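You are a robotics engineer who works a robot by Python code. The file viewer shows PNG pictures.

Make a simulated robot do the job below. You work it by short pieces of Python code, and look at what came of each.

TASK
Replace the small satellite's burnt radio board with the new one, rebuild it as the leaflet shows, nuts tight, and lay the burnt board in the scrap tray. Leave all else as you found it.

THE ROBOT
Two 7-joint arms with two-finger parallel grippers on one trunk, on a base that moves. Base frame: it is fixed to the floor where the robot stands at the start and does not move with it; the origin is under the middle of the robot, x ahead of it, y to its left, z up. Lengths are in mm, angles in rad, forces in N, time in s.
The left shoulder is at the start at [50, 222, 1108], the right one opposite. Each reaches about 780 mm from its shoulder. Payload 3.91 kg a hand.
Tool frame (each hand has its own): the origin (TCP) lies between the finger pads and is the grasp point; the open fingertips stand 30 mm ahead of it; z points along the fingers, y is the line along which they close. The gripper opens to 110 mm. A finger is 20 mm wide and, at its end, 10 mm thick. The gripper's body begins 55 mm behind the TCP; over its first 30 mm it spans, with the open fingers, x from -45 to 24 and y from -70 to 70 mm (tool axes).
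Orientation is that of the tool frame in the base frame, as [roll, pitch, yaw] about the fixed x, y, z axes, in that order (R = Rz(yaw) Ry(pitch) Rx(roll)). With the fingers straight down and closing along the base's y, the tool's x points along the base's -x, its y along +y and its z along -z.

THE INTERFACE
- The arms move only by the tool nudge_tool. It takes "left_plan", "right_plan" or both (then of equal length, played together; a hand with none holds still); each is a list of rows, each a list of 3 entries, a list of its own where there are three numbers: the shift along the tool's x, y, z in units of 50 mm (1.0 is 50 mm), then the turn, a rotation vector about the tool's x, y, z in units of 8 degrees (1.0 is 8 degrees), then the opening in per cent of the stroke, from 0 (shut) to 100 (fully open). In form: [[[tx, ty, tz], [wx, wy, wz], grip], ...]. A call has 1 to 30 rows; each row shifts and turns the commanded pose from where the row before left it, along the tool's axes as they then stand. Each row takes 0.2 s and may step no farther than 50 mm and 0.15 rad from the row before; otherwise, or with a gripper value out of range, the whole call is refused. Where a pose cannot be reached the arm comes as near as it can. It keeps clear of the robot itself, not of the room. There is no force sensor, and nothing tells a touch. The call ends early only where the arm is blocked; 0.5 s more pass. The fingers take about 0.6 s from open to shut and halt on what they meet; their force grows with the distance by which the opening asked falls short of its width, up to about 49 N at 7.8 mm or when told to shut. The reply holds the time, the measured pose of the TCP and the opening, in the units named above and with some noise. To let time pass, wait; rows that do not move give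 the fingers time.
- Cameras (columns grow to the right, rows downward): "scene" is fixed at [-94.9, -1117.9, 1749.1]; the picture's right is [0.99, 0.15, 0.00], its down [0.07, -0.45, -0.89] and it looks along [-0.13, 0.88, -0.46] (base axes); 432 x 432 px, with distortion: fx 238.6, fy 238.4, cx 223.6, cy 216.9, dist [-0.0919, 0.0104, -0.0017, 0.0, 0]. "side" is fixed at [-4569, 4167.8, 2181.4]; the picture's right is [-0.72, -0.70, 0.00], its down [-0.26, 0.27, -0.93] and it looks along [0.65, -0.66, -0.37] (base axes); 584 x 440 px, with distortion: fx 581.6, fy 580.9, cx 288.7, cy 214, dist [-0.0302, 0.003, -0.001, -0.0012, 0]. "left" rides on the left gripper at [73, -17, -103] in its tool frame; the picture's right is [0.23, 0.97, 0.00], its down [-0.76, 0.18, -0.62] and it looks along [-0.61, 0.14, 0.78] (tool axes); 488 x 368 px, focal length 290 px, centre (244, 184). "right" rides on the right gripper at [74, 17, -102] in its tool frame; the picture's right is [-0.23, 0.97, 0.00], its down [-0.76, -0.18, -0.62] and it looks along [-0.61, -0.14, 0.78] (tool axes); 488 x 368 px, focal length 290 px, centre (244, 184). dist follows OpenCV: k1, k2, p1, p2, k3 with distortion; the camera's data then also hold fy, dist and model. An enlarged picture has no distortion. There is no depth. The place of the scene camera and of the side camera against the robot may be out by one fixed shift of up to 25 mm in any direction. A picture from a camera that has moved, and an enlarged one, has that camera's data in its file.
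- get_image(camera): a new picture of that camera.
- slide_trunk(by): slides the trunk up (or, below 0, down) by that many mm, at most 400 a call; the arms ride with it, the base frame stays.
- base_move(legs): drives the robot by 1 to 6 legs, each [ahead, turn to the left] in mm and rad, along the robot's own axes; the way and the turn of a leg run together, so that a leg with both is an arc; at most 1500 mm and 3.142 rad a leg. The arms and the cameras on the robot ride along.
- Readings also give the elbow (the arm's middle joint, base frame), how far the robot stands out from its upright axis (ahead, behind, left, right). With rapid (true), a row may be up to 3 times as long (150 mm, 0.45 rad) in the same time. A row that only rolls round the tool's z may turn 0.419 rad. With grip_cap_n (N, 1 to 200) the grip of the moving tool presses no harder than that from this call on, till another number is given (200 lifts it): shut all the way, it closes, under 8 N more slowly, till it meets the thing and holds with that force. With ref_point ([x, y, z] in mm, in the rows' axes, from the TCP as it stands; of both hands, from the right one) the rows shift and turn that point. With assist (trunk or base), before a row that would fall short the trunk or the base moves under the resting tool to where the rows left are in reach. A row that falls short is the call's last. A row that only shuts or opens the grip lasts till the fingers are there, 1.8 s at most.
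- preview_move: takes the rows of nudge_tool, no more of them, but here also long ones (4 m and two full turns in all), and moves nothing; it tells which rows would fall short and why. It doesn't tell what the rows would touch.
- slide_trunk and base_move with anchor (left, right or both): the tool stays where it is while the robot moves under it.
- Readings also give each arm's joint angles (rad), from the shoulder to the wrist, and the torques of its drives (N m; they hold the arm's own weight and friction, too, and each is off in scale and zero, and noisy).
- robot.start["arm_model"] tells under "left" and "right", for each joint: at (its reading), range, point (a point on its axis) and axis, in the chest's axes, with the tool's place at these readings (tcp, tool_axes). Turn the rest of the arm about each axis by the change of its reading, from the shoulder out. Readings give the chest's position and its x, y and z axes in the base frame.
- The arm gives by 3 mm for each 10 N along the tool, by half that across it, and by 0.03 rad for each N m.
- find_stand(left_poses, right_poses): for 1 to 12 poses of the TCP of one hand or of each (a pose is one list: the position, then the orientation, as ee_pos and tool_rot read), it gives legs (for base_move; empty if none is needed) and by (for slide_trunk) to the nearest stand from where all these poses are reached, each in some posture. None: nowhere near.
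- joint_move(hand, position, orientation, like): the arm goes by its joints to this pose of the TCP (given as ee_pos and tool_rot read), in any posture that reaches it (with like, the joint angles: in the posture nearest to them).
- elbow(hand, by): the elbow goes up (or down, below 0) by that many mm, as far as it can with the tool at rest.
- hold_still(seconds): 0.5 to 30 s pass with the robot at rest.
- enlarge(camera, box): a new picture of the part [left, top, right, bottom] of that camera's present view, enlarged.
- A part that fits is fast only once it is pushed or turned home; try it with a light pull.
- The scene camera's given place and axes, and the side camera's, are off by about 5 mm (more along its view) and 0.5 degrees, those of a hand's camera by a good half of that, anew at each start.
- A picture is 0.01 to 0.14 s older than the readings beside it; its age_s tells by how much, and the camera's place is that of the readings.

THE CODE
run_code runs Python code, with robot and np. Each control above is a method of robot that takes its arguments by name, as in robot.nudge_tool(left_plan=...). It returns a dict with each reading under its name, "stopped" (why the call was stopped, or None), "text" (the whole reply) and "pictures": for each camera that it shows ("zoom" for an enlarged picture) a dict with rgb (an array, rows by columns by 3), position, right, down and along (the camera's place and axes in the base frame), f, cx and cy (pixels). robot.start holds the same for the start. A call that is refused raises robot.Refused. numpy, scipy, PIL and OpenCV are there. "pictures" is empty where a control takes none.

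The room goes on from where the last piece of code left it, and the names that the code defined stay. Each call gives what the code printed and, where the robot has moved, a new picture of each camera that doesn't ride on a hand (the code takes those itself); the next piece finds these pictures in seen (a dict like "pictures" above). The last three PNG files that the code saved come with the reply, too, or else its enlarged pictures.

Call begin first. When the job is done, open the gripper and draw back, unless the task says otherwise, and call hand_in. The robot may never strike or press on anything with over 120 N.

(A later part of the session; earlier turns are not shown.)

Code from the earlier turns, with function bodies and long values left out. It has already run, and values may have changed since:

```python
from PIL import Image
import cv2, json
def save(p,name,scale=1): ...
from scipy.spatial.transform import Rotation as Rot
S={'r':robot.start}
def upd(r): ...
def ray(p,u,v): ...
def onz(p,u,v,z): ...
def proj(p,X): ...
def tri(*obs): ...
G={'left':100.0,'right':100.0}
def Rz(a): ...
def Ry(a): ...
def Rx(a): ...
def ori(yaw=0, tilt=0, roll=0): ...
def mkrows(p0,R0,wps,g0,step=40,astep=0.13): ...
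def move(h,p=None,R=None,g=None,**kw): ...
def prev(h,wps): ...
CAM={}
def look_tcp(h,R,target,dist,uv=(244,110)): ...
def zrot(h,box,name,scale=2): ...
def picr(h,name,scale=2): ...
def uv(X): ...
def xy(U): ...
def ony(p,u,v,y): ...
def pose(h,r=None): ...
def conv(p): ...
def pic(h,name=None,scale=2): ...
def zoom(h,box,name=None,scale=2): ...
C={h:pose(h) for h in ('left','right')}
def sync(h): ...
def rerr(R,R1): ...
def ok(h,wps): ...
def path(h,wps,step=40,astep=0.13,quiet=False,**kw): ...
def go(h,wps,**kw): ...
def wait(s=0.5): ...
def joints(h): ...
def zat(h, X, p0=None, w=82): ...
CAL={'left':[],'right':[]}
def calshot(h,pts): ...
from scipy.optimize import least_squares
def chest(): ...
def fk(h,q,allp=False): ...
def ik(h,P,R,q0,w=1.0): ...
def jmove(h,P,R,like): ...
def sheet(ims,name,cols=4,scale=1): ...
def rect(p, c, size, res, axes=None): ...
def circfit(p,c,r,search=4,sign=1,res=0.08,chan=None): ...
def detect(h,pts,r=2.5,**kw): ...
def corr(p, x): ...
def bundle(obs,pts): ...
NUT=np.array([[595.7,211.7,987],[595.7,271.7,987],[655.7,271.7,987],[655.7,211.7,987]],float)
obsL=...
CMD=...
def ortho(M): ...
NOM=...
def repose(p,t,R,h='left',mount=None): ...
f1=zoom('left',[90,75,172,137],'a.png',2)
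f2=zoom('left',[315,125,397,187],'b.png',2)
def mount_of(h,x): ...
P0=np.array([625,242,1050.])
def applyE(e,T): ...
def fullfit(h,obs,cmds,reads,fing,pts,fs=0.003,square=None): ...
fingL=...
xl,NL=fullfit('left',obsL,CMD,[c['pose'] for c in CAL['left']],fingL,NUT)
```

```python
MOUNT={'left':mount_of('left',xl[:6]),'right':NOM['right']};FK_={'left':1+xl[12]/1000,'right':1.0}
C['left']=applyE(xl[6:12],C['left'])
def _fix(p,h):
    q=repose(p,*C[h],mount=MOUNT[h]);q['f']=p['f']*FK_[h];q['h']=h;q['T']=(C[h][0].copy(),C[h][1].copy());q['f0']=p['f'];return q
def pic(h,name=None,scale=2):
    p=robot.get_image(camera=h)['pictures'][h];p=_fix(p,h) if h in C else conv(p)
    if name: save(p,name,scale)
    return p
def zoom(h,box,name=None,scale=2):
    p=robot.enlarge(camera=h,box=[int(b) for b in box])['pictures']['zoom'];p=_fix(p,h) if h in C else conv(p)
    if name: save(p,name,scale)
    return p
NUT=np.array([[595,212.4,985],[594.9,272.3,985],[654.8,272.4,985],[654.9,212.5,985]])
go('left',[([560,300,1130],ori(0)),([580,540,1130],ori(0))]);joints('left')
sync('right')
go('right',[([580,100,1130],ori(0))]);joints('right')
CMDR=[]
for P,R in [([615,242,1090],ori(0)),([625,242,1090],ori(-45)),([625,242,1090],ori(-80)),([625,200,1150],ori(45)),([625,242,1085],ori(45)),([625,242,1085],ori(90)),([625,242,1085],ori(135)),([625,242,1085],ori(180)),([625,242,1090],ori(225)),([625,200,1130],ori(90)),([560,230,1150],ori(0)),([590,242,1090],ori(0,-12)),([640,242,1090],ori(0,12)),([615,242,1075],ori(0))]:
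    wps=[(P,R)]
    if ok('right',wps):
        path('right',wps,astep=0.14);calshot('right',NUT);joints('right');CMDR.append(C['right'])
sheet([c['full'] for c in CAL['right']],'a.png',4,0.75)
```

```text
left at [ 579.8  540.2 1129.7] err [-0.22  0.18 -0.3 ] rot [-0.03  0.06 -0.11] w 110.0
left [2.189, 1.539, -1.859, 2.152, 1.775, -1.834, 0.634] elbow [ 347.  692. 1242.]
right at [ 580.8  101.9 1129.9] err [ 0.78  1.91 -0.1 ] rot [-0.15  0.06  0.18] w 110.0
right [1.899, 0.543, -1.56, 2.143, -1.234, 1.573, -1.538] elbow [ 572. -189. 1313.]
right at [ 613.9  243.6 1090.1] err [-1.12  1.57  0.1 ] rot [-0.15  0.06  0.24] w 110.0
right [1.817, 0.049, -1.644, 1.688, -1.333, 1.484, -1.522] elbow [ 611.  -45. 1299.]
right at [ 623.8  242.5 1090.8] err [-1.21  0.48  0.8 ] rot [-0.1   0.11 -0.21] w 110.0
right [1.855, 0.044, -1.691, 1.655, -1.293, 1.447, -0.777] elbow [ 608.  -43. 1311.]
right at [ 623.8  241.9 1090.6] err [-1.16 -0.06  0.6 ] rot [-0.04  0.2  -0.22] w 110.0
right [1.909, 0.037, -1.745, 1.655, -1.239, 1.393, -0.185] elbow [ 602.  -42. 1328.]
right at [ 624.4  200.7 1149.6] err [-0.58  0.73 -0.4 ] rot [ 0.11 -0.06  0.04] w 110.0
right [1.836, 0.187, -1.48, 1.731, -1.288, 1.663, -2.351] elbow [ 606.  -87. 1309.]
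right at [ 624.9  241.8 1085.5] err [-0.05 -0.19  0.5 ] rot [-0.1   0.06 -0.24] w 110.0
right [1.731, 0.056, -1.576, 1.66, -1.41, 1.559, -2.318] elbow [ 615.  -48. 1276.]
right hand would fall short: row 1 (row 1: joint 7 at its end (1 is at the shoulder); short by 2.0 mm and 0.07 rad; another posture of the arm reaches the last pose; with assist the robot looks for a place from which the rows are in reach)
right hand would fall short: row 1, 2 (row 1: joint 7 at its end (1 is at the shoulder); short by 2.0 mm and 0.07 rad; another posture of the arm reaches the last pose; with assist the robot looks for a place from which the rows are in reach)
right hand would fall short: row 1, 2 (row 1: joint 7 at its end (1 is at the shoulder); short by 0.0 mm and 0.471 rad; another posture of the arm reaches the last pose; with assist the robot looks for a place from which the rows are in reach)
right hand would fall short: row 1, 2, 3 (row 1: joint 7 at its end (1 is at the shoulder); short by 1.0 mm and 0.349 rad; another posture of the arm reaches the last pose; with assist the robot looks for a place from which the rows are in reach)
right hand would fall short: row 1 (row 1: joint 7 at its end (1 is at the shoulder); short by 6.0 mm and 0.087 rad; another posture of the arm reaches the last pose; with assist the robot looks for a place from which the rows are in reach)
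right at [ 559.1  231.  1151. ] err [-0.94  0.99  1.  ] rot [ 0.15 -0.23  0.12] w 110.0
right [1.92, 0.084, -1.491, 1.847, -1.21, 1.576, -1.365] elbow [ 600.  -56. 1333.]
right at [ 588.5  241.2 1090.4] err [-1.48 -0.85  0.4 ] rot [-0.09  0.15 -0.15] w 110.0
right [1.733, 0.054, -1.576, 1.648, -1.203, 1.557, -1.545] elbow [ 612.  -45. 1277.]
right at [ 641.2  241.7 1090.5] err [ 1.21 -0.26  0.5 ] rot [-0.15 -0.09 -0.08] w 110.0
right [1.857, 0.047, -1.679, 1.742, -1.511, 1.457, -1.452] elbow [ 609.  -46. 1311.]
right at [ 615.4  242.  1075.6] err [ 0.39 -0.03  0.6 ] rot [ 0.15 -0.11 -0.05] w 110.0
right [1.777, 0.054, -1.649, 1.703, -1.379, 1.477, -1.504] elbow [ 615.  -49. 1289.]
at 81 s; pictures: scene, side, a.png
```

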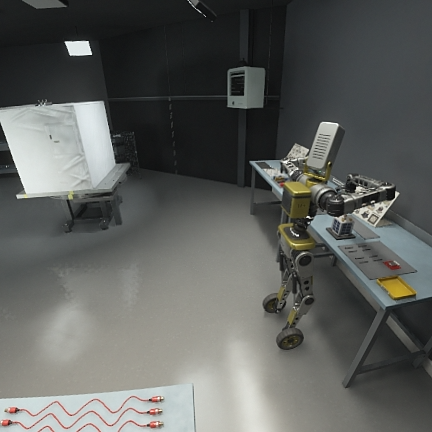

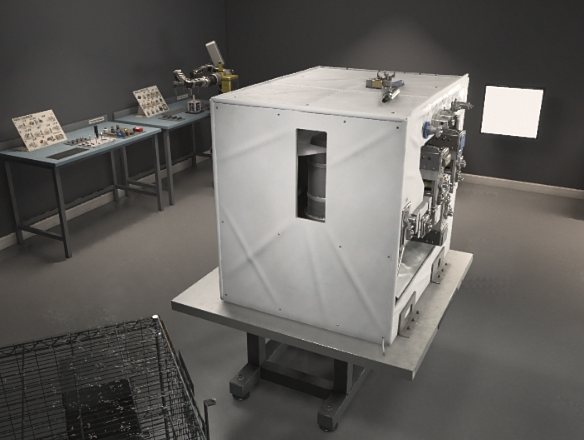

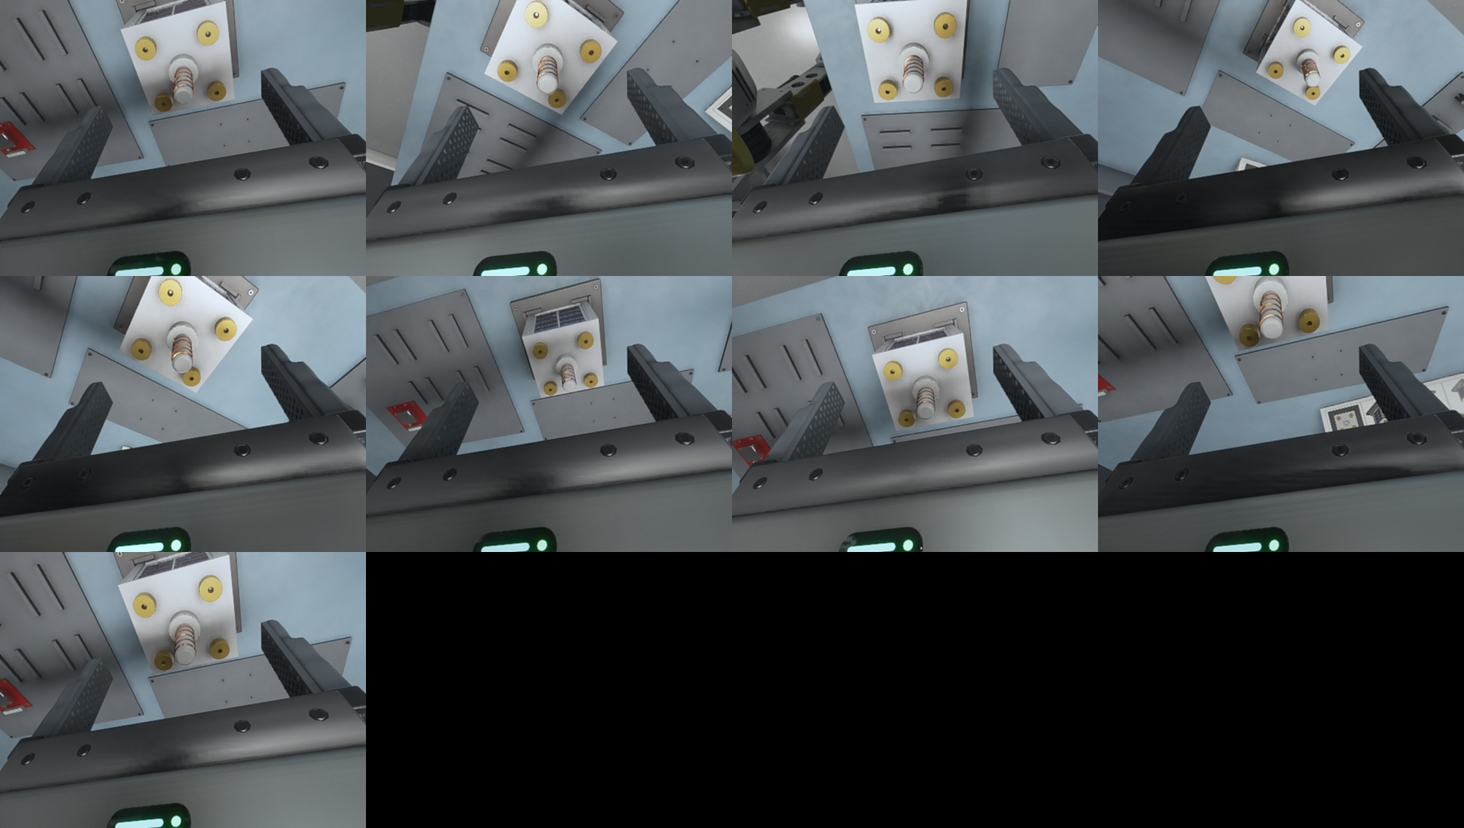

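```python
for P,R in [([625,242,1090],ori(-125)),([625,242,1085],ori(-170)),([625,242,1085],ori(-215)),([625,242,1085],ori(-100))]:
    wps=[(P,R)]
    if ok('right',wps):
        path('right',wps,astep=0.14);calshot('right',NUT);CMDR.append(C['right'])
go('right',[([615,242,1090],ori(0))])
g1=zoom('right',[100,125,182,187],'a.png',2);g2=zoom('right',[320,75,402,137],'b.png',2)
obsR=detect('right',NUT,search=8)
```

```text
right at [ 624.   242.1 1090.2] err [-1.01  0.1   0.2 ] rot [ 0.21 -0.19 -0.25] w 110.0
right at [ 623.8  242.1 1085.2] err [-1.23  0.06  0.2 ] rot [-0.01 -0.12 -0.34] w 110.0
right at [ 623.8  242.3 1085.1] err [-1.17  0.25  0.1 ] rot [-0.19 -0.22 -0.03] w 110.0
right at [ 623.9  242.4 1085.3] err [-1.12  0.45  0.3 ] rot [ 0.21 -0.13  0.19] w 110.0
right at [ 614.2  240.9 1091.1] err [-0.78 -1.14  1.1 ] rot [0.21 0.06 0.24] w 110.0
0 0 [593.24 211.52 985.  ] 2.38 0.85
0 1 [593.3  269.98 985.  ] 2.62 0.85
0 2 [651.76 270.08 985.  ] 2.38 0.88
0 3 [651.78 211.62 985.  ] 2.38 0.73
1 0 [593.88 214.   985.  ] 2.38 0.9
1 1 [593.62 272.38 985.  ] 2.62 0.8
1 2 [652.08 272.72 985.  ] 2.38 0.94
1 3 [652.42 214.26 985.  ] 2.38 0.86
2 0 [595.08 215.52 985.  ] 2.38 0.79
2 1 [594.66 273.9  985.  ] 2.62 0.79
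2 2 [653.2  274.32 985.  ] 2.38 0.88
2 3 [653.54 215.7  985.  ] 2.38 0.86
3 0 [595.24 209.92 985.  ] 2.5 0.9
3 1 [594.74 268.7  985.  ] 2.5 0.8
3 2 [653.52 269.12 985.  ] 2.38 0.91
3 3 [653.94 210.26 985.  ] 2.38 0.89
4 0 [595.  211.2 985. ] 2.5 0.86
4 1 [594.5  269.42 985.  ] 2.62 0.76
4 2 [652.56 269.76 985.  ] 2.38 0.89
4 3 [652.98 211.7  985.  ] 2.38 0.89
5 0 [592.44 211.04 985.  ] 2.38 0.93
5 1 [592.34 269.82 985.  ] 2.38 0.81
5 2 [651.2  269.76 985.  ] 2.25 0.85
5 3 [651.22 211.06 985.  ] 2.38 0.81
6 0 [593.16 212.16 985.  ] 2.38 0.89
6 1 [592.9  270.54 985.  ] 2.62 0.86
6 2 [651.2  271.04 985.  ] 2.38 0.87
6 3 [651.62 212.66 985.  ] 2.38 0.85
7 0 [593.88 204.48 985.  ] 2.25 0.19
code20:20: RuntimeWarning: invalid value encountered in divide
  mag=np.hypot(gx,gy);s=np.percentile(mag,97);k=np.tanh(mag/s)/(mag+1e-9);gx*=k;gy*=k
7 1 [602.9 272.3 985. ] 2.25 nan
7 2 [652.08 271.2  985.  ] 2.38 0.82
7 3 [652.34 213.3  985.  ] 2.38 0.68
8 0 [593.   212.64 985.  ] 2.38 0.86
8 1 [592.9  270.86 985.  ] 2.62 0.83
8 2 [650.96 271.2  985.  ] 2.38 0.76
8 3 [651.3  213.06 985.  ] 2.38 0.63
9 0 [596.92 215.68 985.  ] 2.38 0.82
9 1 [596.5 274.3 985. ] 2.62 0.75
9 2 [655.2  274.64 985.  ] 2.5 0.77
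9 3 [655.62 216.1  985.  ] 2.5 0.71
10 0 [598.12 215.36 985.  ] 2.38 0.8
10 1 [597.54 273.9  985.  ] 2.5 0.83
10 2 [656.24 274.24 985.  ] 2.62 0.78
10 3 [656.58 215.86 985.  ] 2.5 0.76
11 0 [598.44 213.52 985.  ] 2.62 0.77
11 1 [598.26 272.3  985.  ] 2.5 0.83
11 2 [657.12 272.   985.  ] 2.62 0.74
11 3 [656.9  213.46 985.  ] 2.5 0.51
12 0 [595.24 215.6  985.  ] 2.38 0.82
12 1 [594.98 274.06 985.  ] 2.62 0.76
12 2 [653.44 274.32 985.  ] 2.5 0.81
12 3 [653.78 215.86 985.  ] 2.38 0.77
at 96 s; pictures: scene, side, a.png, b.png
```

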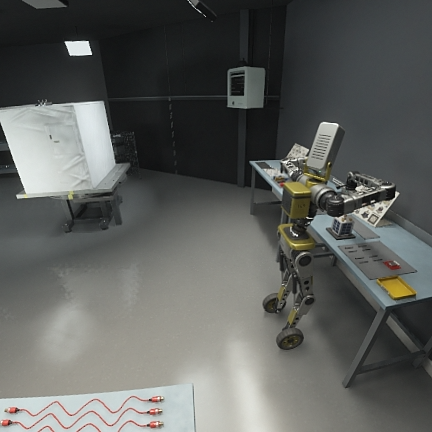

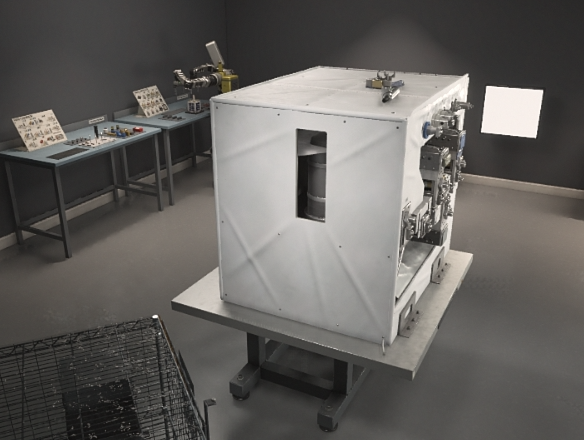

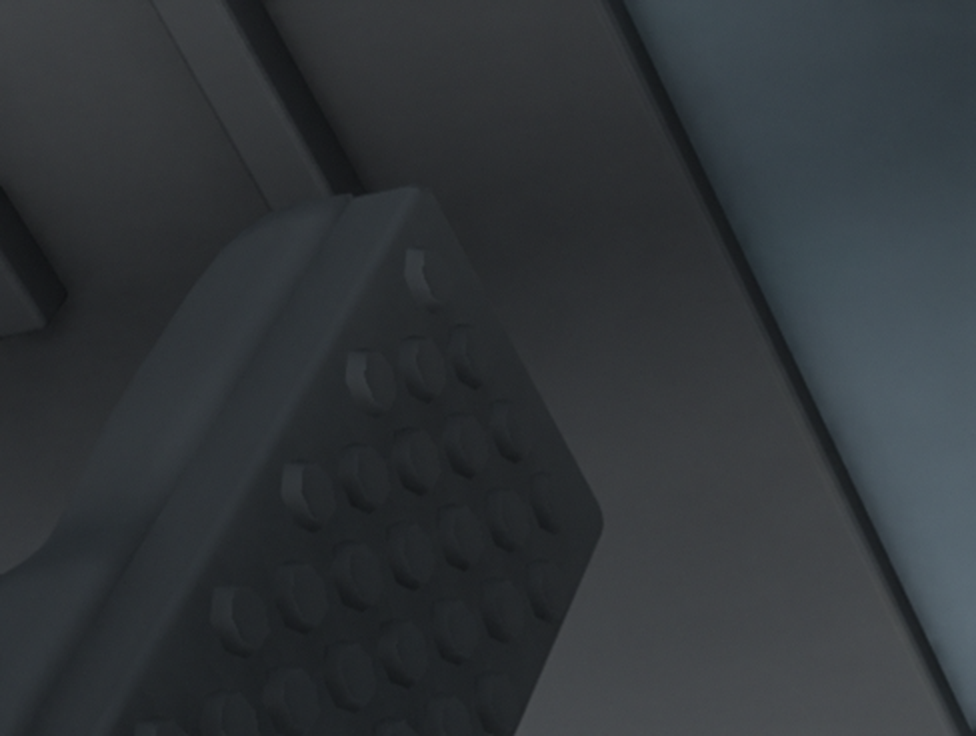

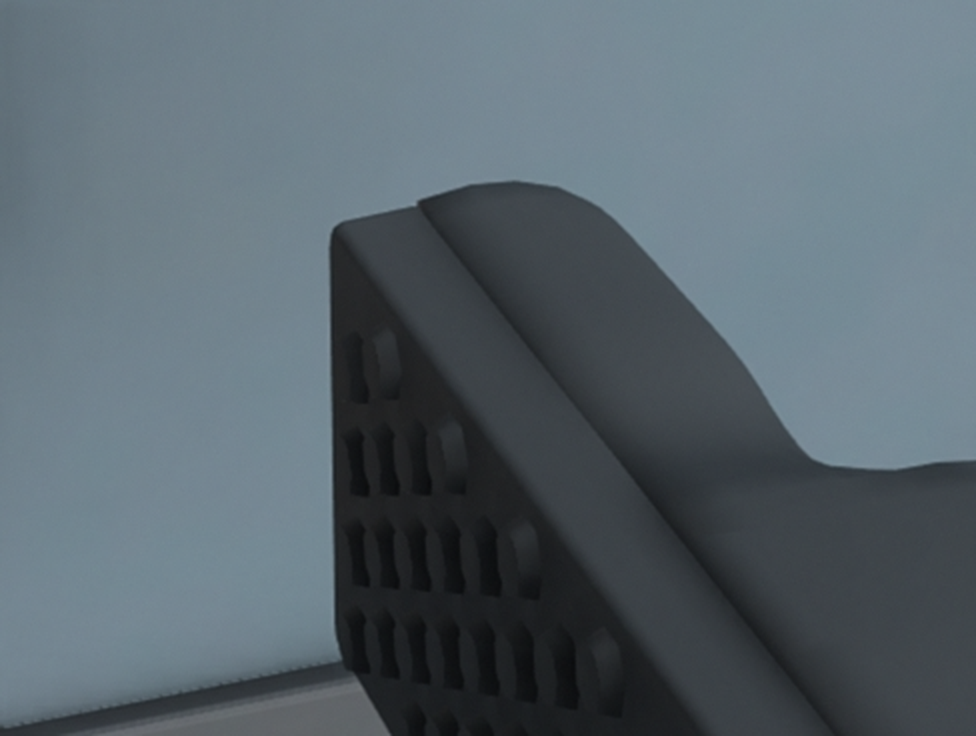

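```python
fingR=[(g1,1,-1,np.array([425,184])/2),(g1,-1,-1,np.array([607,522])/2),(g2,1,1,np.array([330,226])/2),(g2,-1,1,np.array([336,650])/2)]
xr,NR=fullfit('right',obsR,CMDR,[c['pose'] for c in CAL['right']],fingR,NUT)
print([np.linalg.norm(NR[i]-NR[i-1]) for i in range(4)])
```

```text
mount [ 2.163  2.885 -3.254  1.196 -1.468 -1.136] [0.283 0.338 0.651 1.408 1.492 1.234]
E [-0.742  0.277  0.462  0.103 -1.36  -0.961] [0.211 0.207 0.201 0.599 0.617 0.649]
f 1.1364141377915289 2.024815904943547 finger [55.671  9.802 30.157]
[[594.709 212.975 984.188]
 [594.432 272.893 984.473]
 [654.412 273.152 984.121]
 [654.661 213.251 984.164]] [0.221 0.216 0.6  ]
chi 0.8890290123571066 obs rms 0.05350758730310013
[[ 0.17  0.71 -0.18  0.16  0.22  3.13]
 [-0.23  0.2  -0.11 -0.02  0.81  0.33]
 [-0.37 -0.05 -0.14 -0.04  1.67 -0.25]
 [ 0.31  0.28  0.03  0.13  0.05 -1.96]
 [ 0.32 -0.45  0.79 -0.03 -0.23 -2.22]
 [ 0.28  0.5   0.03  1.11 -0.29  3.53]
 [-0.47 -0.03  0.42  0.25 -0.3  -1.98]
 [ 0.12 -0.35  0.37 -0.94  0.51 -0.11]
 [ 0.22 -0.37  0.23  0.19 -0.75 -0.12]
 [-0.66  0.08 -0.38  0.35 -0.18 -0.39]
 [ 0.09 -0.4  -0.16 -0.57 -0.54 -0.97]
 [-0.04 -0.2  -0.48 -0.97 -0.69  4.05]
 [-0.01  0.23 -0.16  0.94 -0.34  0.69]]
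[np.float64(59.95305045359882), np.float64(59.918801602671635), np.float64(59.981446701332914), np.float64(59.90190217069469)]
at 96 s; pictures: none, as the robot has not moved
```

```python
MOUNT['right']=mount_of('right',xr[:6]);FK_['right']=1+xr[12]/1000
C['right']=applyE(xr[6:12],C['right'])
CAM={h:MOUNT[h] for h in MOUNT}
SC=np.array([624.7,242.7])
go('right',[([600,40,1100],ori(0))])
Rw=ori(80,62);tw=look_tcp('right',Rw,[624.7,242.7,985],340,(244,115));print(tw,tw+Rw@CAM['right']['pos'])
go('right',[([600,20,1100],ori(60,30)),(tw,Rw)]);joints('right');wait()
def up(p,name,scale=2):
    im=Image.fromarray(p['rgb'][::-1,::-1]); im=im.resize((int(im.width*scale),int(im.height*scale)),Image.LANCZOS); im.save(name)
w0=pic('right');up(w0,'a.png')
w1=zat('right',[624.7,242.7,995],w0,130);up(w1,'b.png',2.5)
```

```text
right at [ 602.2   38.8 1100.8] err [ 2.24 -1.23  0.8 ] rot [ 0.32  0.06 -0.05] w 110.0
[ 574.535   38.825 1019.82 ] [ 533.495  -84.226 1005.031]
right hand would fall short: row 2 (row 2: joint 4, 7 at its end (1 is at the shoulder); short by 76.0 mm and 0.576 rad; another posture of the arm reaches the last pose; with assist the robot looks for a place from which the rows are in reach)
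Traceback (most recent call last):
  File "code29", line 8, in <module>
    go('right',[([600,20,1100],ori(60,30)),(tw,Rw)]);joints('right');wait()
    ~~^^^^^^^^^^^^^^^^^^^^^^^^^^^^^^^^^^^^^^^^^^^^^^
  File "code14", line 21, in go
    if not ok(h,wps): raise RuntimeError('not reachable')
                      ^^^^^^^^^^^^^^^^^^^^^^^^^^^^^^^^^^^
RuntimeError: not reachable
at 98 s; pictures: scene, side
```

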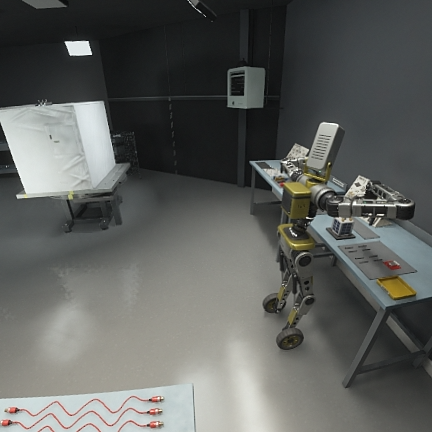

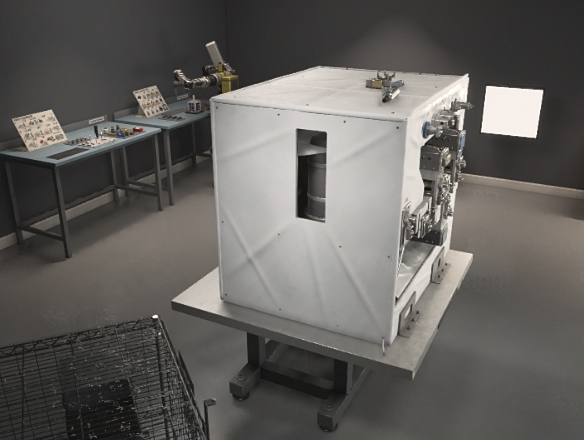

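```python
def viewpose(h,cam,target,phi,uv_=(244,110)):
    M=CAM[h]['M'];d=M@np.array([(uv_[0]-244)/289.5,(uv_[1]-184)/289.5,1]);d/=np.linalg.norm(d)
    w=np.array(target,float)-cam;w/=np.linalg.norm(w)
    # phi=0: camera on the low side, tool z as far down as can be
    a=np.array([0,0,1.])-d*d[2];a/=np.linalg.norm(a)
    b=np.array([0,0,-1.])+w*w[2];b/=np.linalg.norm(b);b=Rot.from_rotvec(w*np.radians(phi)).apply(b)
    R=np.stack([w,b,np.cross(w,b)],1)@np.stack([d,a,np.cross(d,a)],1).T
    return np.array(cam)-R@CAM[h]['pos'],R
def survey(h,cam,target,phis=range(-180,180,30),uv_=(244,110)):
    q0=np.array(S['r'][h+'_joint angles'])
    for phi in phis:
        t,R=viewpose(h,np.array(cam,float),target,phi,uv_)
        q=q0
        rv=Rot.from_matrix(C[h][1].T@R).as_rotvec()
        for s in (.33,.66,1): q,e,m=ik(h,C[h][0]*(1-s)+t*s,C[h][1]@Rot.from_rotvec(rv*s).as_matrix(),q,w=3)
        pts=fk(h,q,True)[2]
        print(phi,t.round(),'z',R[:,2].round(2),'q',q.round(2),'e',round(e,1),'m',round(m,2),'elbow',pts[3].round(),'wrist',pts[5].round())
survey('right',[560,-60,1010],[624.7,242.7,985])
```

```text
-180 [584.  63. 974.] z [0.2  0.92 0.34] q [ 0.14  0.95 -0.93  1.81  0.03  0.95 -2.72] e 0.0 m 0.71 elbow [ 357. -284. 1043.] wrist [ 547. -112.  911.]
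-150 [572.  66. 979.] z [0.4  0.87 0.28] q [ 0.07  1.04 -1.01  1.99  0.35  0.75 -2.58] e 0.0 m 0.53 elbow [ 342. -300. 1063.] wrist [ 497. -100.  925.]
-120 [564.  69. 989.] z [0.54 0.83 0.13] q [ 0.05  1.15 -1.06  2.2   0.78  0.54 -2.52] e 0.0 m 0.31 elbow [ 336. -316. 1090.] wrist [461. -89. 964.]
-90 [ 562.   70. 1001.] z [ 0.59  0.8  -0.07] q [ 1.87 -0.4  -2.57  2.51 -2.86  2.01 -2.2 ] e 140.7 m 0.0 elbow [ 582.   75. 1289.] wrist [ 394.   81. 1069.]
-60 [ 566.   70. 1014.] z [ 0.53  0.8  -0.28] q [ 2.1   1.02 -2.5   2.51 -2.86  0.31 -3.  ] e 93.5 m 0.0 elbow [ 472. -298. 1296.] wrist [ 527.  -52. 1156.]
-30 [ 576.   69. 1022.] z [ 0.38  0.82 -0.43] q [ 1.79  1.27 -2.36  2.49 -2.86  0.15 -3.  ] e 14.4 m 0.0 elbow [ 422. -332. 1235.] wrist [ 513.  -84. 1117.]
0 [ 589.   66. 1025.] z [ 0.18  0.86 -0.48] q [ 1.99  1.12 -2.57  2.35 -2.86 -0.12 -2.46] e 7.0 m 0.0 elbow [ 454. -314. 1268.] wrist [ 552.  -93. 1111.]
30 [ 601.   64. 1021.] z [-0.02  0.9  -0.43] q [ 1.95  0.99 -2.57  2.13 -2.86 -0.48 -1.94] e 12.5 m 0.0 elbow [ 486. -294. 1275.] wrist [ 604. -104. 1092.]
60 [ 609.   61. 1011.] z [-0.16  0.95 -0.28] q [ 0.2   0.17  0.1   2.05 -1.57  1.93 -3.  ] e 55.0 m 0.08 elbow [ 396. -103.  943.] wrist [ 631. -108. 1110.]
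90 [611.  59. 998.] z [-0.21  0.97 -0.07] q [ 0.13  0.1   0.16  1.77 -1.44  1.93 -3.  ] e 0.6 m 0.07 elbow [376. -84. 935.] wrist [ 652. -126. 1012.]
120 [607.  59. 986.] z [-0.15  0.98  0.13] q [ 0.17  0.73 -0.52  1.68 -0.69  1.28 -3.  ] e 0.0 m 0.73 elbow [ 375. -242. 1004.] wrist [ 636. -127.  961.]
150 [597.  61. 977.] z [-0.    0.96  0.28] q [ 0.3   0.92 -0.96  1.69 -0.17  1.09 -2.98] e 0.0 m 0.82 elbow [ 388. -278. 1044.] wrist [ 598. -122.  924.]
at 98 s; pictures: none, as the robot has not moved
```

```python
tw,Rw=viewpose('right',np.array([570,-90,1040.]),[624.7,242.7,985],-125);print(tw,Rw[:,2])
wps=[(tw+[0,0,60],Rw),(tw,Rw)]
print(ok('right',wps))
go('right',wps);joints('right');wait()
print(fk('right',S['r']['right_joint angles'],True)[2].round())
def vplane(p,c,size,res,n=None):
    # upright view on the vertical plane through c that faces the camera
    if n is None: n=p['position']-np.array(c,float)
    n=np.array([n[0],n[1],0.]);n/=np.linalg.norm(n);e2=np.cross([0,0,1.],n)
    return rect(p,c,size,res,axes=(np.array([0,0,-1.]),e2))
def gridded(im,X,step=10,ax=(2,0)):
    im=np.ascontiguousarray(im).copy()
    col=X[:,0,ax[0]];row=X[0,:,ax[1]]
    for val in np.arange(np.ceil(col.min()/step)*step,col.max(),step):
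        i=int(np.argmin(abs(col-val)));cv2.line(im,(0,i),(10,i),(255,255,0),1);cv2.putText(im,'%g'%val,(12,i+4),0,0.4,(255,255,0),1)
        im[i,::8]=(255,255,0)
    for val in np.arange(np.ceil(row.min()/step)*step,row.max(),step):
        j=int(np.argmin(abs(row-val)));cv2.line(im,(j,0),(j,10),(0,255,255),1);cv2.putText(im,'%g'%val,(j-12,22),0,0.4,(0,255,255),1)
        im[::8,j]=(0,255,255)
    return im
def sv(im,name): Image.fromarray(im).save(name)
w0=pic('right','a.png')
w1=zat('right',[624.7,242.7,995],w0,140)
sv(gridded(*vplane(w1,[624.7,212.7,990],(120,130),0.125,n=[0,-1,0])),'b.png')
```

```text
[ 568.669   36.178 1006.505] [0.484 0.871 0.086]
True
right at [ 569.7   35.6 1006.8] err [ 0.99 -0.57  0.29] rot [-0.1   0.03  0.08] w 110.0
right [0.724, 1.353, -1.721, 2.225, 0.871, 0.677, -2.557] elbow [ 373. -339. 1165.]
[[ 320.   14. 1227.]
 [ 321.  -51. 1227.]
 [ 333. -138. 1213.]
 [ 374. -337. 1163.]
 [ 413. -279. 1100.]
 [ 478. -129.  991.]
 [ 505.  -81.  996.]]
at 104 s; pictures: scene, side, a.png, b.png
```

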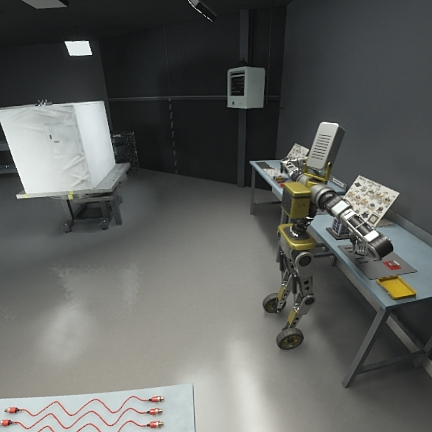

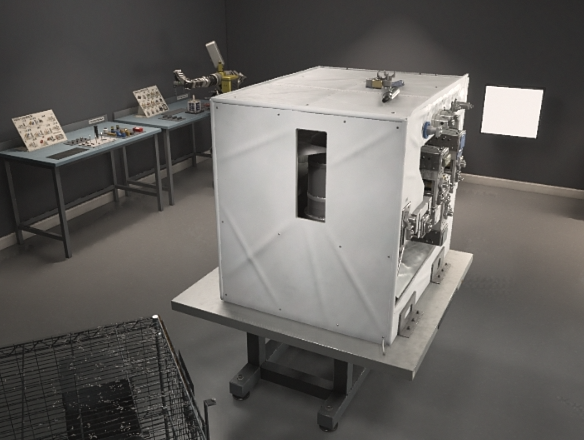

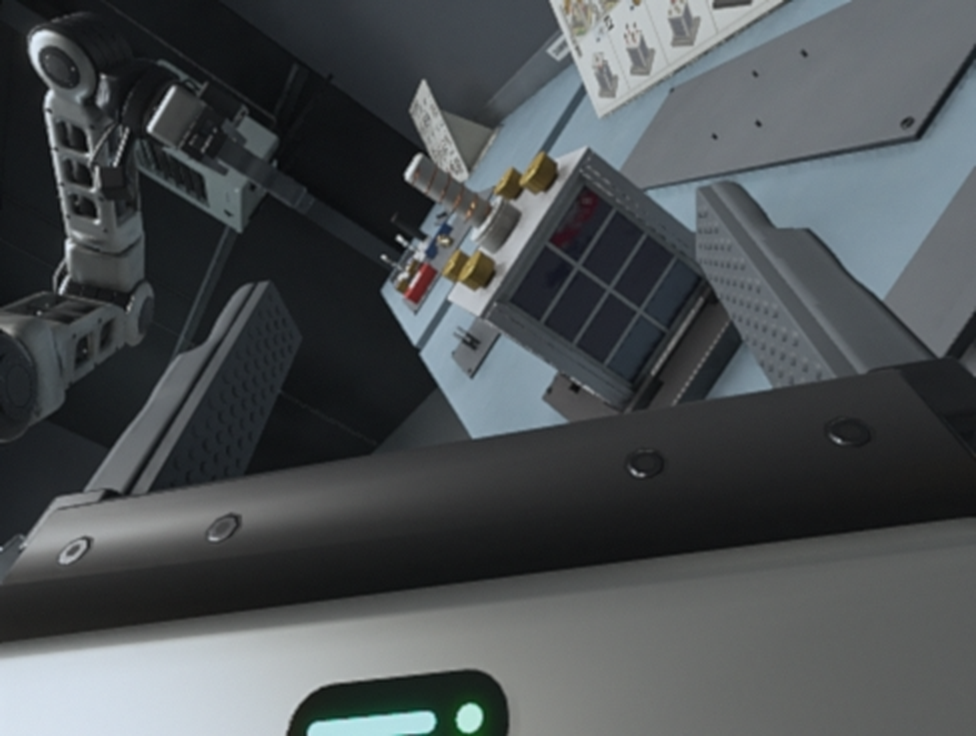

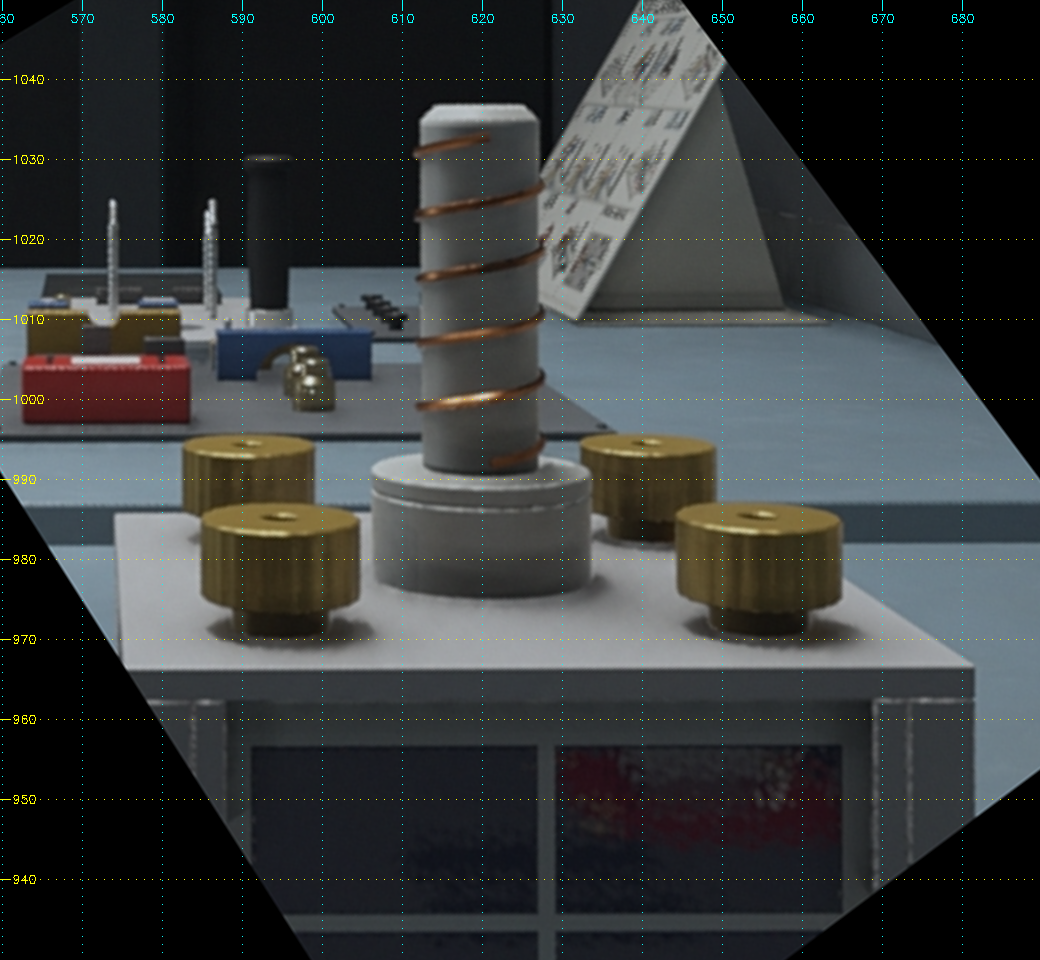

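```python
def pc(mm): return float(np.clip(mm/1.1,0,100))
def grip(h,mm,cap=None,extra=1):
    kw={} if cap is None else dict(grip_cap_n=cap)
    g=pc(mm);r=upd(robot.nudge_tool(**{h+'_plan':[[[0,0,0],[0,0,0],g]]*(1+extra)},**kw));G[h]=g
    print(h,'grip',mm,'->',r[h+'_gripper_width']);return r[h+'_gripper_width']
def P3(xy_,z_): return np.array([xy_[0],xy_[1],z_],float)
WATCH=C['right']
def side(c,name=None,size=(100,130),res=0.125,h='right',n=(0,-1,0),w=None,step=10):
    p0=pic(h);d=(np.array(c,float)-p0['position'])@p0['along']
    w=w or max(82,int(np.hypot(*size)*289.5/d*1.15))
    z_=zat(h,c,p0,w);im,X=vplane(z_,c,size,res,n=n)
    im=gridded(im,X,step,ax=(2,0 if abs(n[1])>=abs(n[0]) else 1))
    if name: sv(im,name)
    return im
go('left',[(P3(SC,1110),ori(0),pc(40))])
go('left',[(P3(SC,1025),ori(0),None,20)]);wait()
side([624.7,242.7,1020],'a.png',(140,130),0.16)
pic('left','b.png');
```

```text
left at [ 624.   242.8 1109.9] err [-0.7   0.13 -0.1 ] rot [-0.03  0.23 -0.05] w 39.7
left at [ 625.1  243.1 1024.4] err [ 0.43  0.42 -0.6 ] rot [ 0.09  0.29 -0.05] w 39.7
at 108 s; pictures: scene, side, a.png, b.png
```

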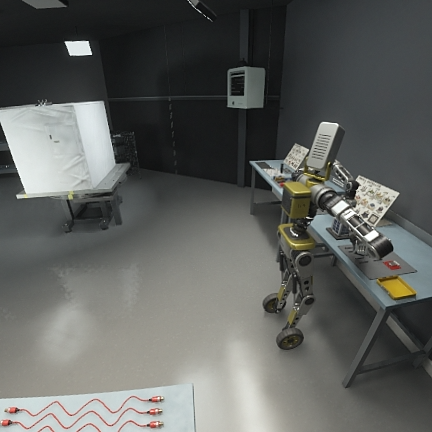

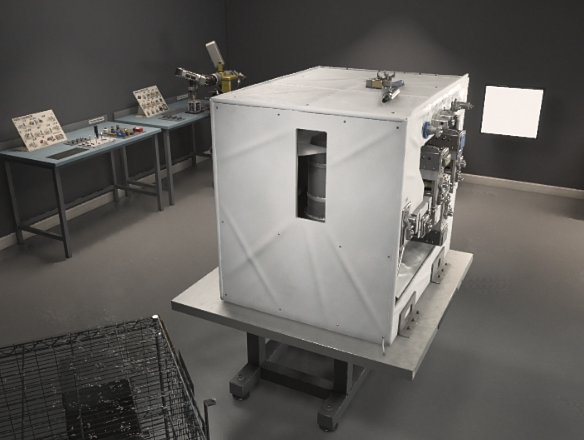

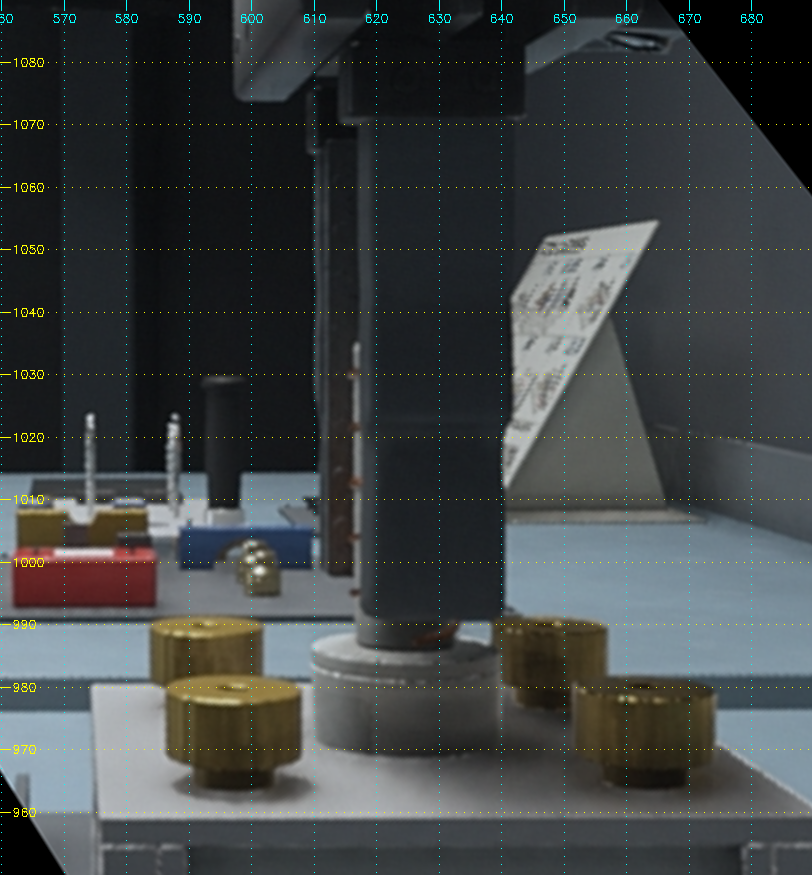

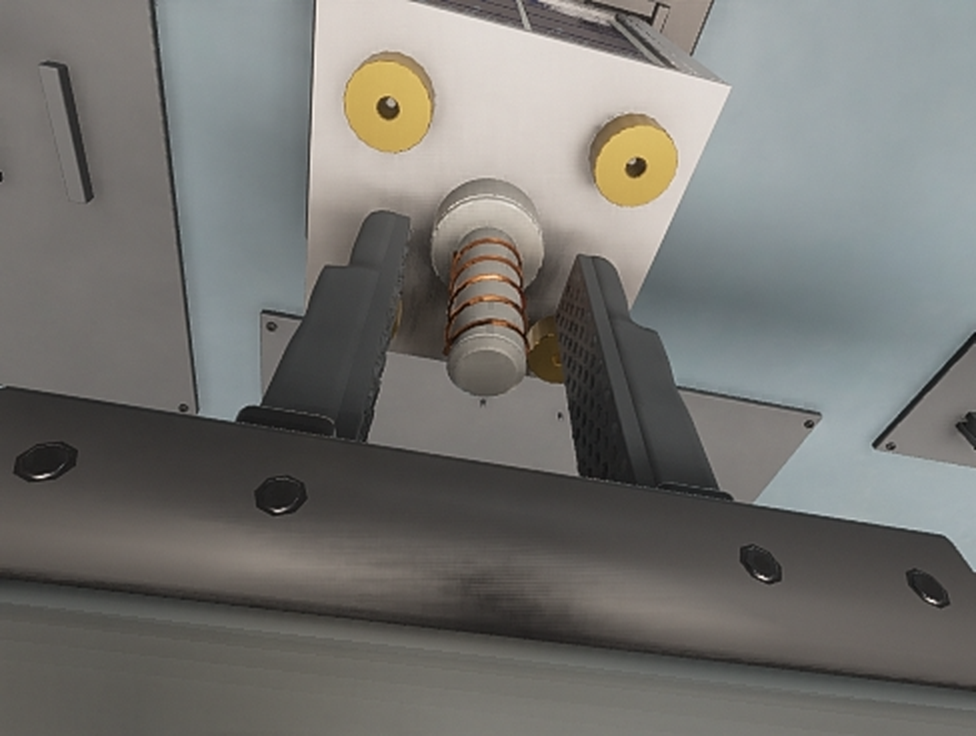

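```python
grip('left',0,cap=15,extra=3)
a0=side([624.7,242.7,985],None,(70,110),0.16);t0=S['r']['left_joint torques']
go('left',[(P3(SC,1028),None,None,1.5)]);wait()
a1=side([624.7,242.7,985],None,(70,110),0.16);print(t0,S['r']['left_joint torques'])
sheet([a0,a1],'a.png',2)
```

```text
left grip 0 -> 15.2
left at [ 624.5  241.6 1028.7] err [-0.22 -1.06  0.7 ] rot [ 0.03  0.23 -0.05] w 15.2
[15.02, 0.15, 6.83, -1.16, 0.02, 0.12, 0.05] [14.27, -0.57, 6.87, -1.07, 0.0, 0.12, -0.01]
at 112 s; pictures: scene, side, a.png
```

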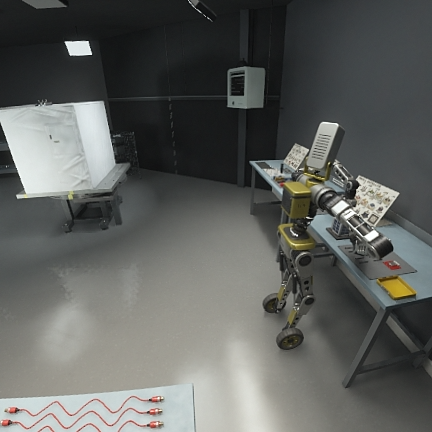

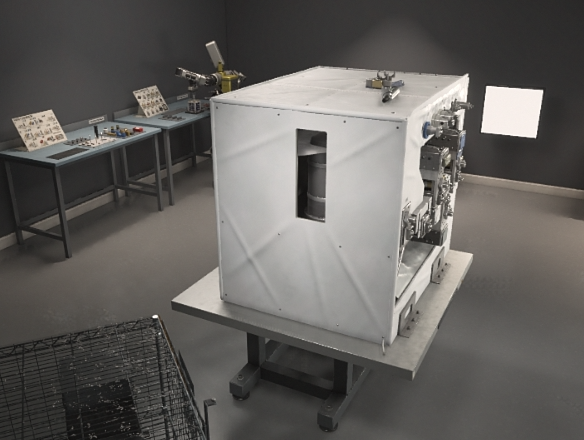

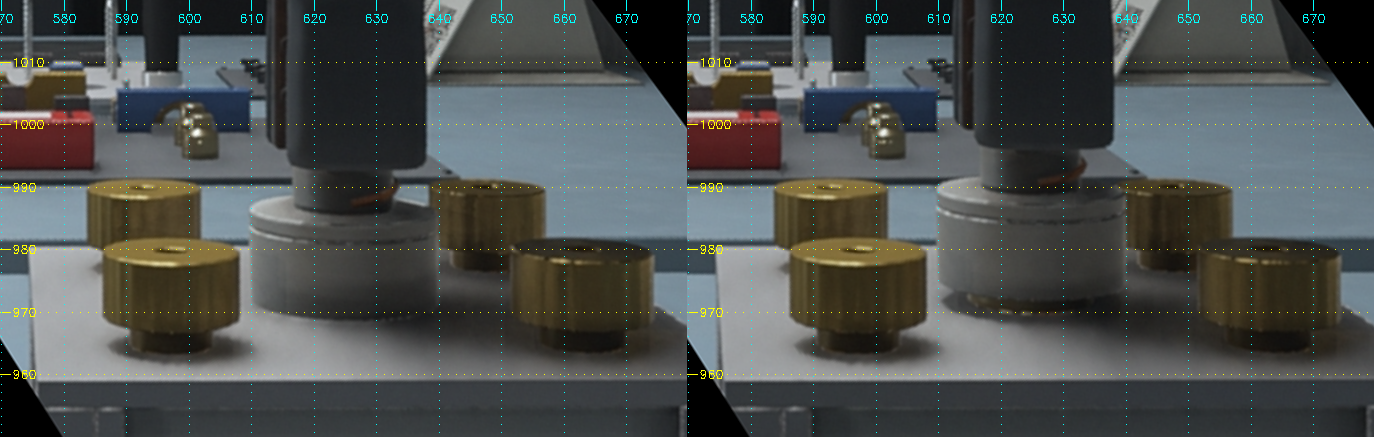

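```python
go('left',[(P3(SC,1045),None,None,4),(P3(SC,1080),None,None,20)]);wait()
side([624.7,242.7,1000],'a.png',(100,110),0.16)
VL=[repose(c['full'],*applyE(xl[6:12],CMD[i]),mount=MOUNT['left']) for i,c in enumerate(CAL['left'])]
for p in VL: p['f']=289.5*FK_['left']
def top(p,c,size,res,step=10):
    im,X=rect(p,c,size,res);return gridded(im,X,step,ax=(0,1))
ims=[top(VL[i],[815,310,853],(170,400),0.5,20) for i in (0,1,4,5,9,10)]
sheet(ims,'b.png',2)
```

```text
left at [ 625.2  242.7 1079. ] err [ 0.51 -0.02 -1.  ] rot [ 0.03  0.23 -0.05] w 15.2
at 114 s; pictures: scene, side, a.png, b.png
```

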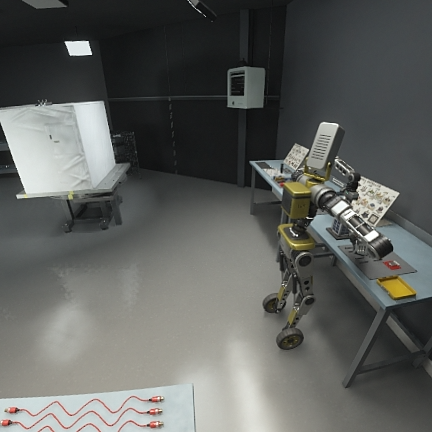

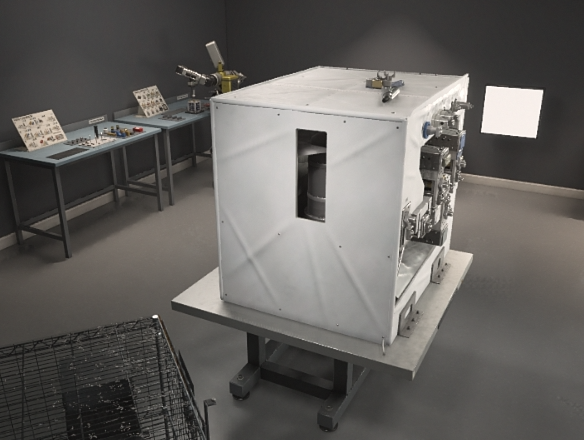

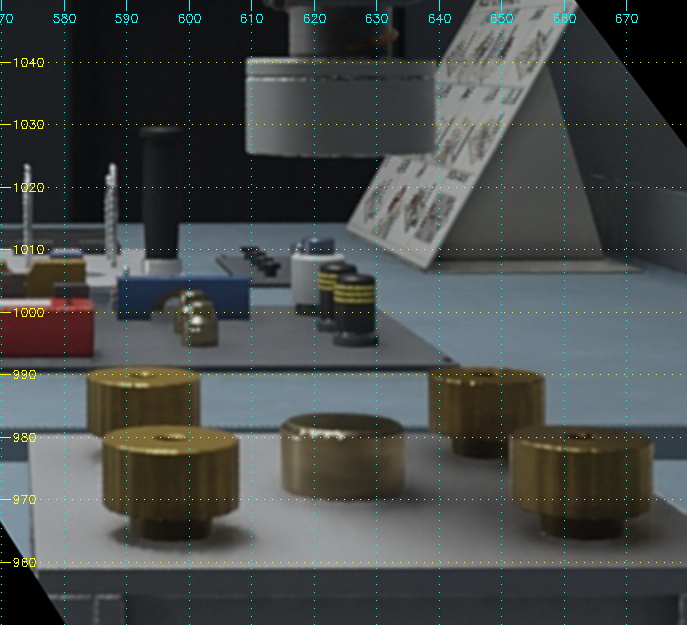

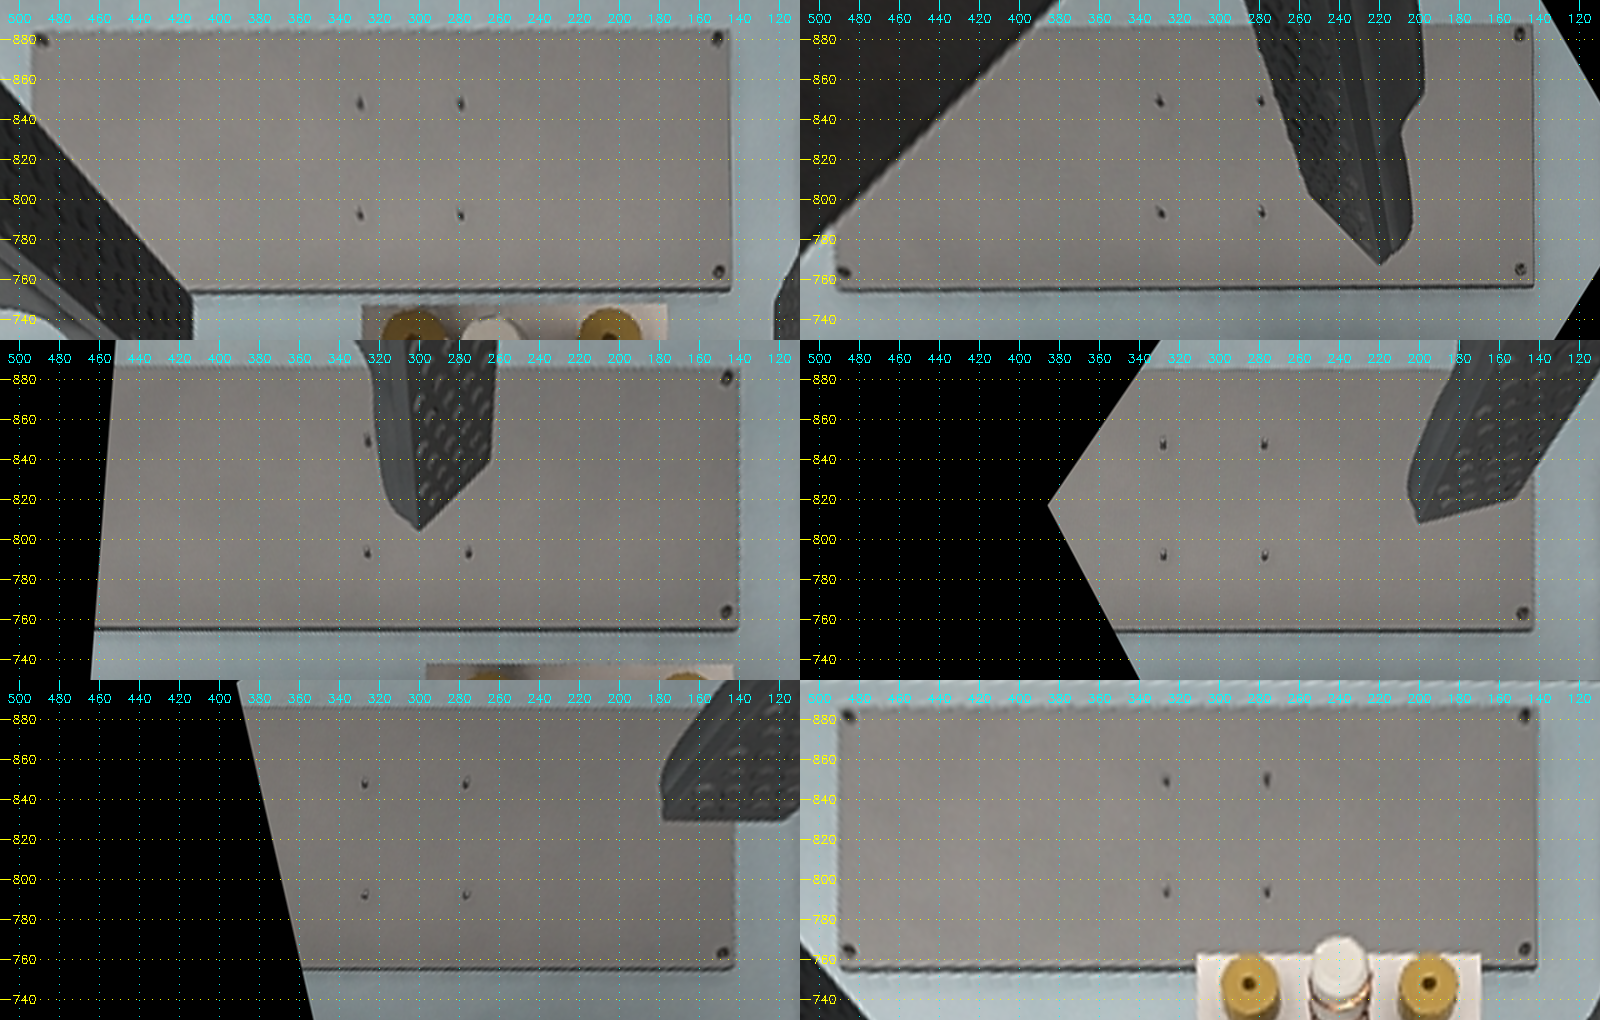

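```python
ANT=np.array([700,480.])
go('left',[(P3(ANT,1080),None),(P3(ANT,915),None,None,30)]);wait()
def jac(h,q):
    p0,R0=fk(h,q);J=np.zeros((6,7))
    for i in range(7):
        d=np.zeros(7);d[i]=1e-4;p,R=fk(h,np.array(q)+d);J[:3,i]=(p-p0)/1e-4/1000;J[3:,i]=Rot.from_matrix(R@R0.T).as_rotvec()/1e-4
    return J
ims=[]
for z_ in np.arange(910,900.9,-1.5):
    path('left',[(P3(ANT,z_),None)],quiet=True);r=wait()
    print(z_,(pose('left')[0]-C['left'][0]).round(2),'fk',(fk('left',r['left_joint angles'])[0]-C['left'][0]).round(2),r['chest position'],r['left_joint torques'])
    ims.append(pic('left'))
    if pose('left')[0][2]-z_>2.5: break
save(ims[-1],'a.png',2)
```

```text
left at [700.7 480.6 913.1] err [ 0.67  0.63 -1.9 ] rot [ 0.03  0.29 -0.05] w 15.2
910.0 [ 0.23  0.55 -1.7 ] fk [ 0.76  0.98 -1.8 ] [210.4, 241.6, 1224.9] [14.6, -1.5, 6.84, -0.25, -0.01, 0.14, 0.01]
908.5 [-0.22 -0.25  0.2 ] fk [ 0.66  0.43 -1.04] [210.4, 241.6, 1224.9] [14.39, -1.1, 7.11, -0.36, -0.03, 0.13, -0.01]
907.0 [-0.37  0.31 -0.5 ] fk [ 0.7   1.07 -0.65] [210.4, 241.6, 1224.9] [14.61, -0.51, 6.92, -0.58, 0.02, 0.13, 0.03]
905.5 [-0.28 -0.44 -0.7 ] fk [ 0.67 -0.42 -0.64] [210.4, 241.6, 1224.9] [14.51, -1.37, 7.02, -0.43, -0.02, 0.09, -0.01]
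904.0 [ 0.56 -1.12 -0.4 ] fk [ 1.03  0.05 -1.01] [210.4, 241.6, 1224.9] [14.62, -1.25, 6.69, -0.19, 0.0, 0.12, 0.04]
902.5 [ 0.8  -0.67  0.7 ] fk [1.15 0.14 0.43] [210.2, 241.4, 1224.9] [12.87, -1.56, 5.85, -0.45, -0.16, 0.1, 0.01]
901.0 [ 0.8  -0.67  2.2 ] fk [0.78 0.64 1.39] [209.9, 241.1, 1224.9] [11.52, -0.96, 4.92, -0.33, -0.18, 0.31, 0.04]
at 125 s; pictures: scene, side, a.png
```

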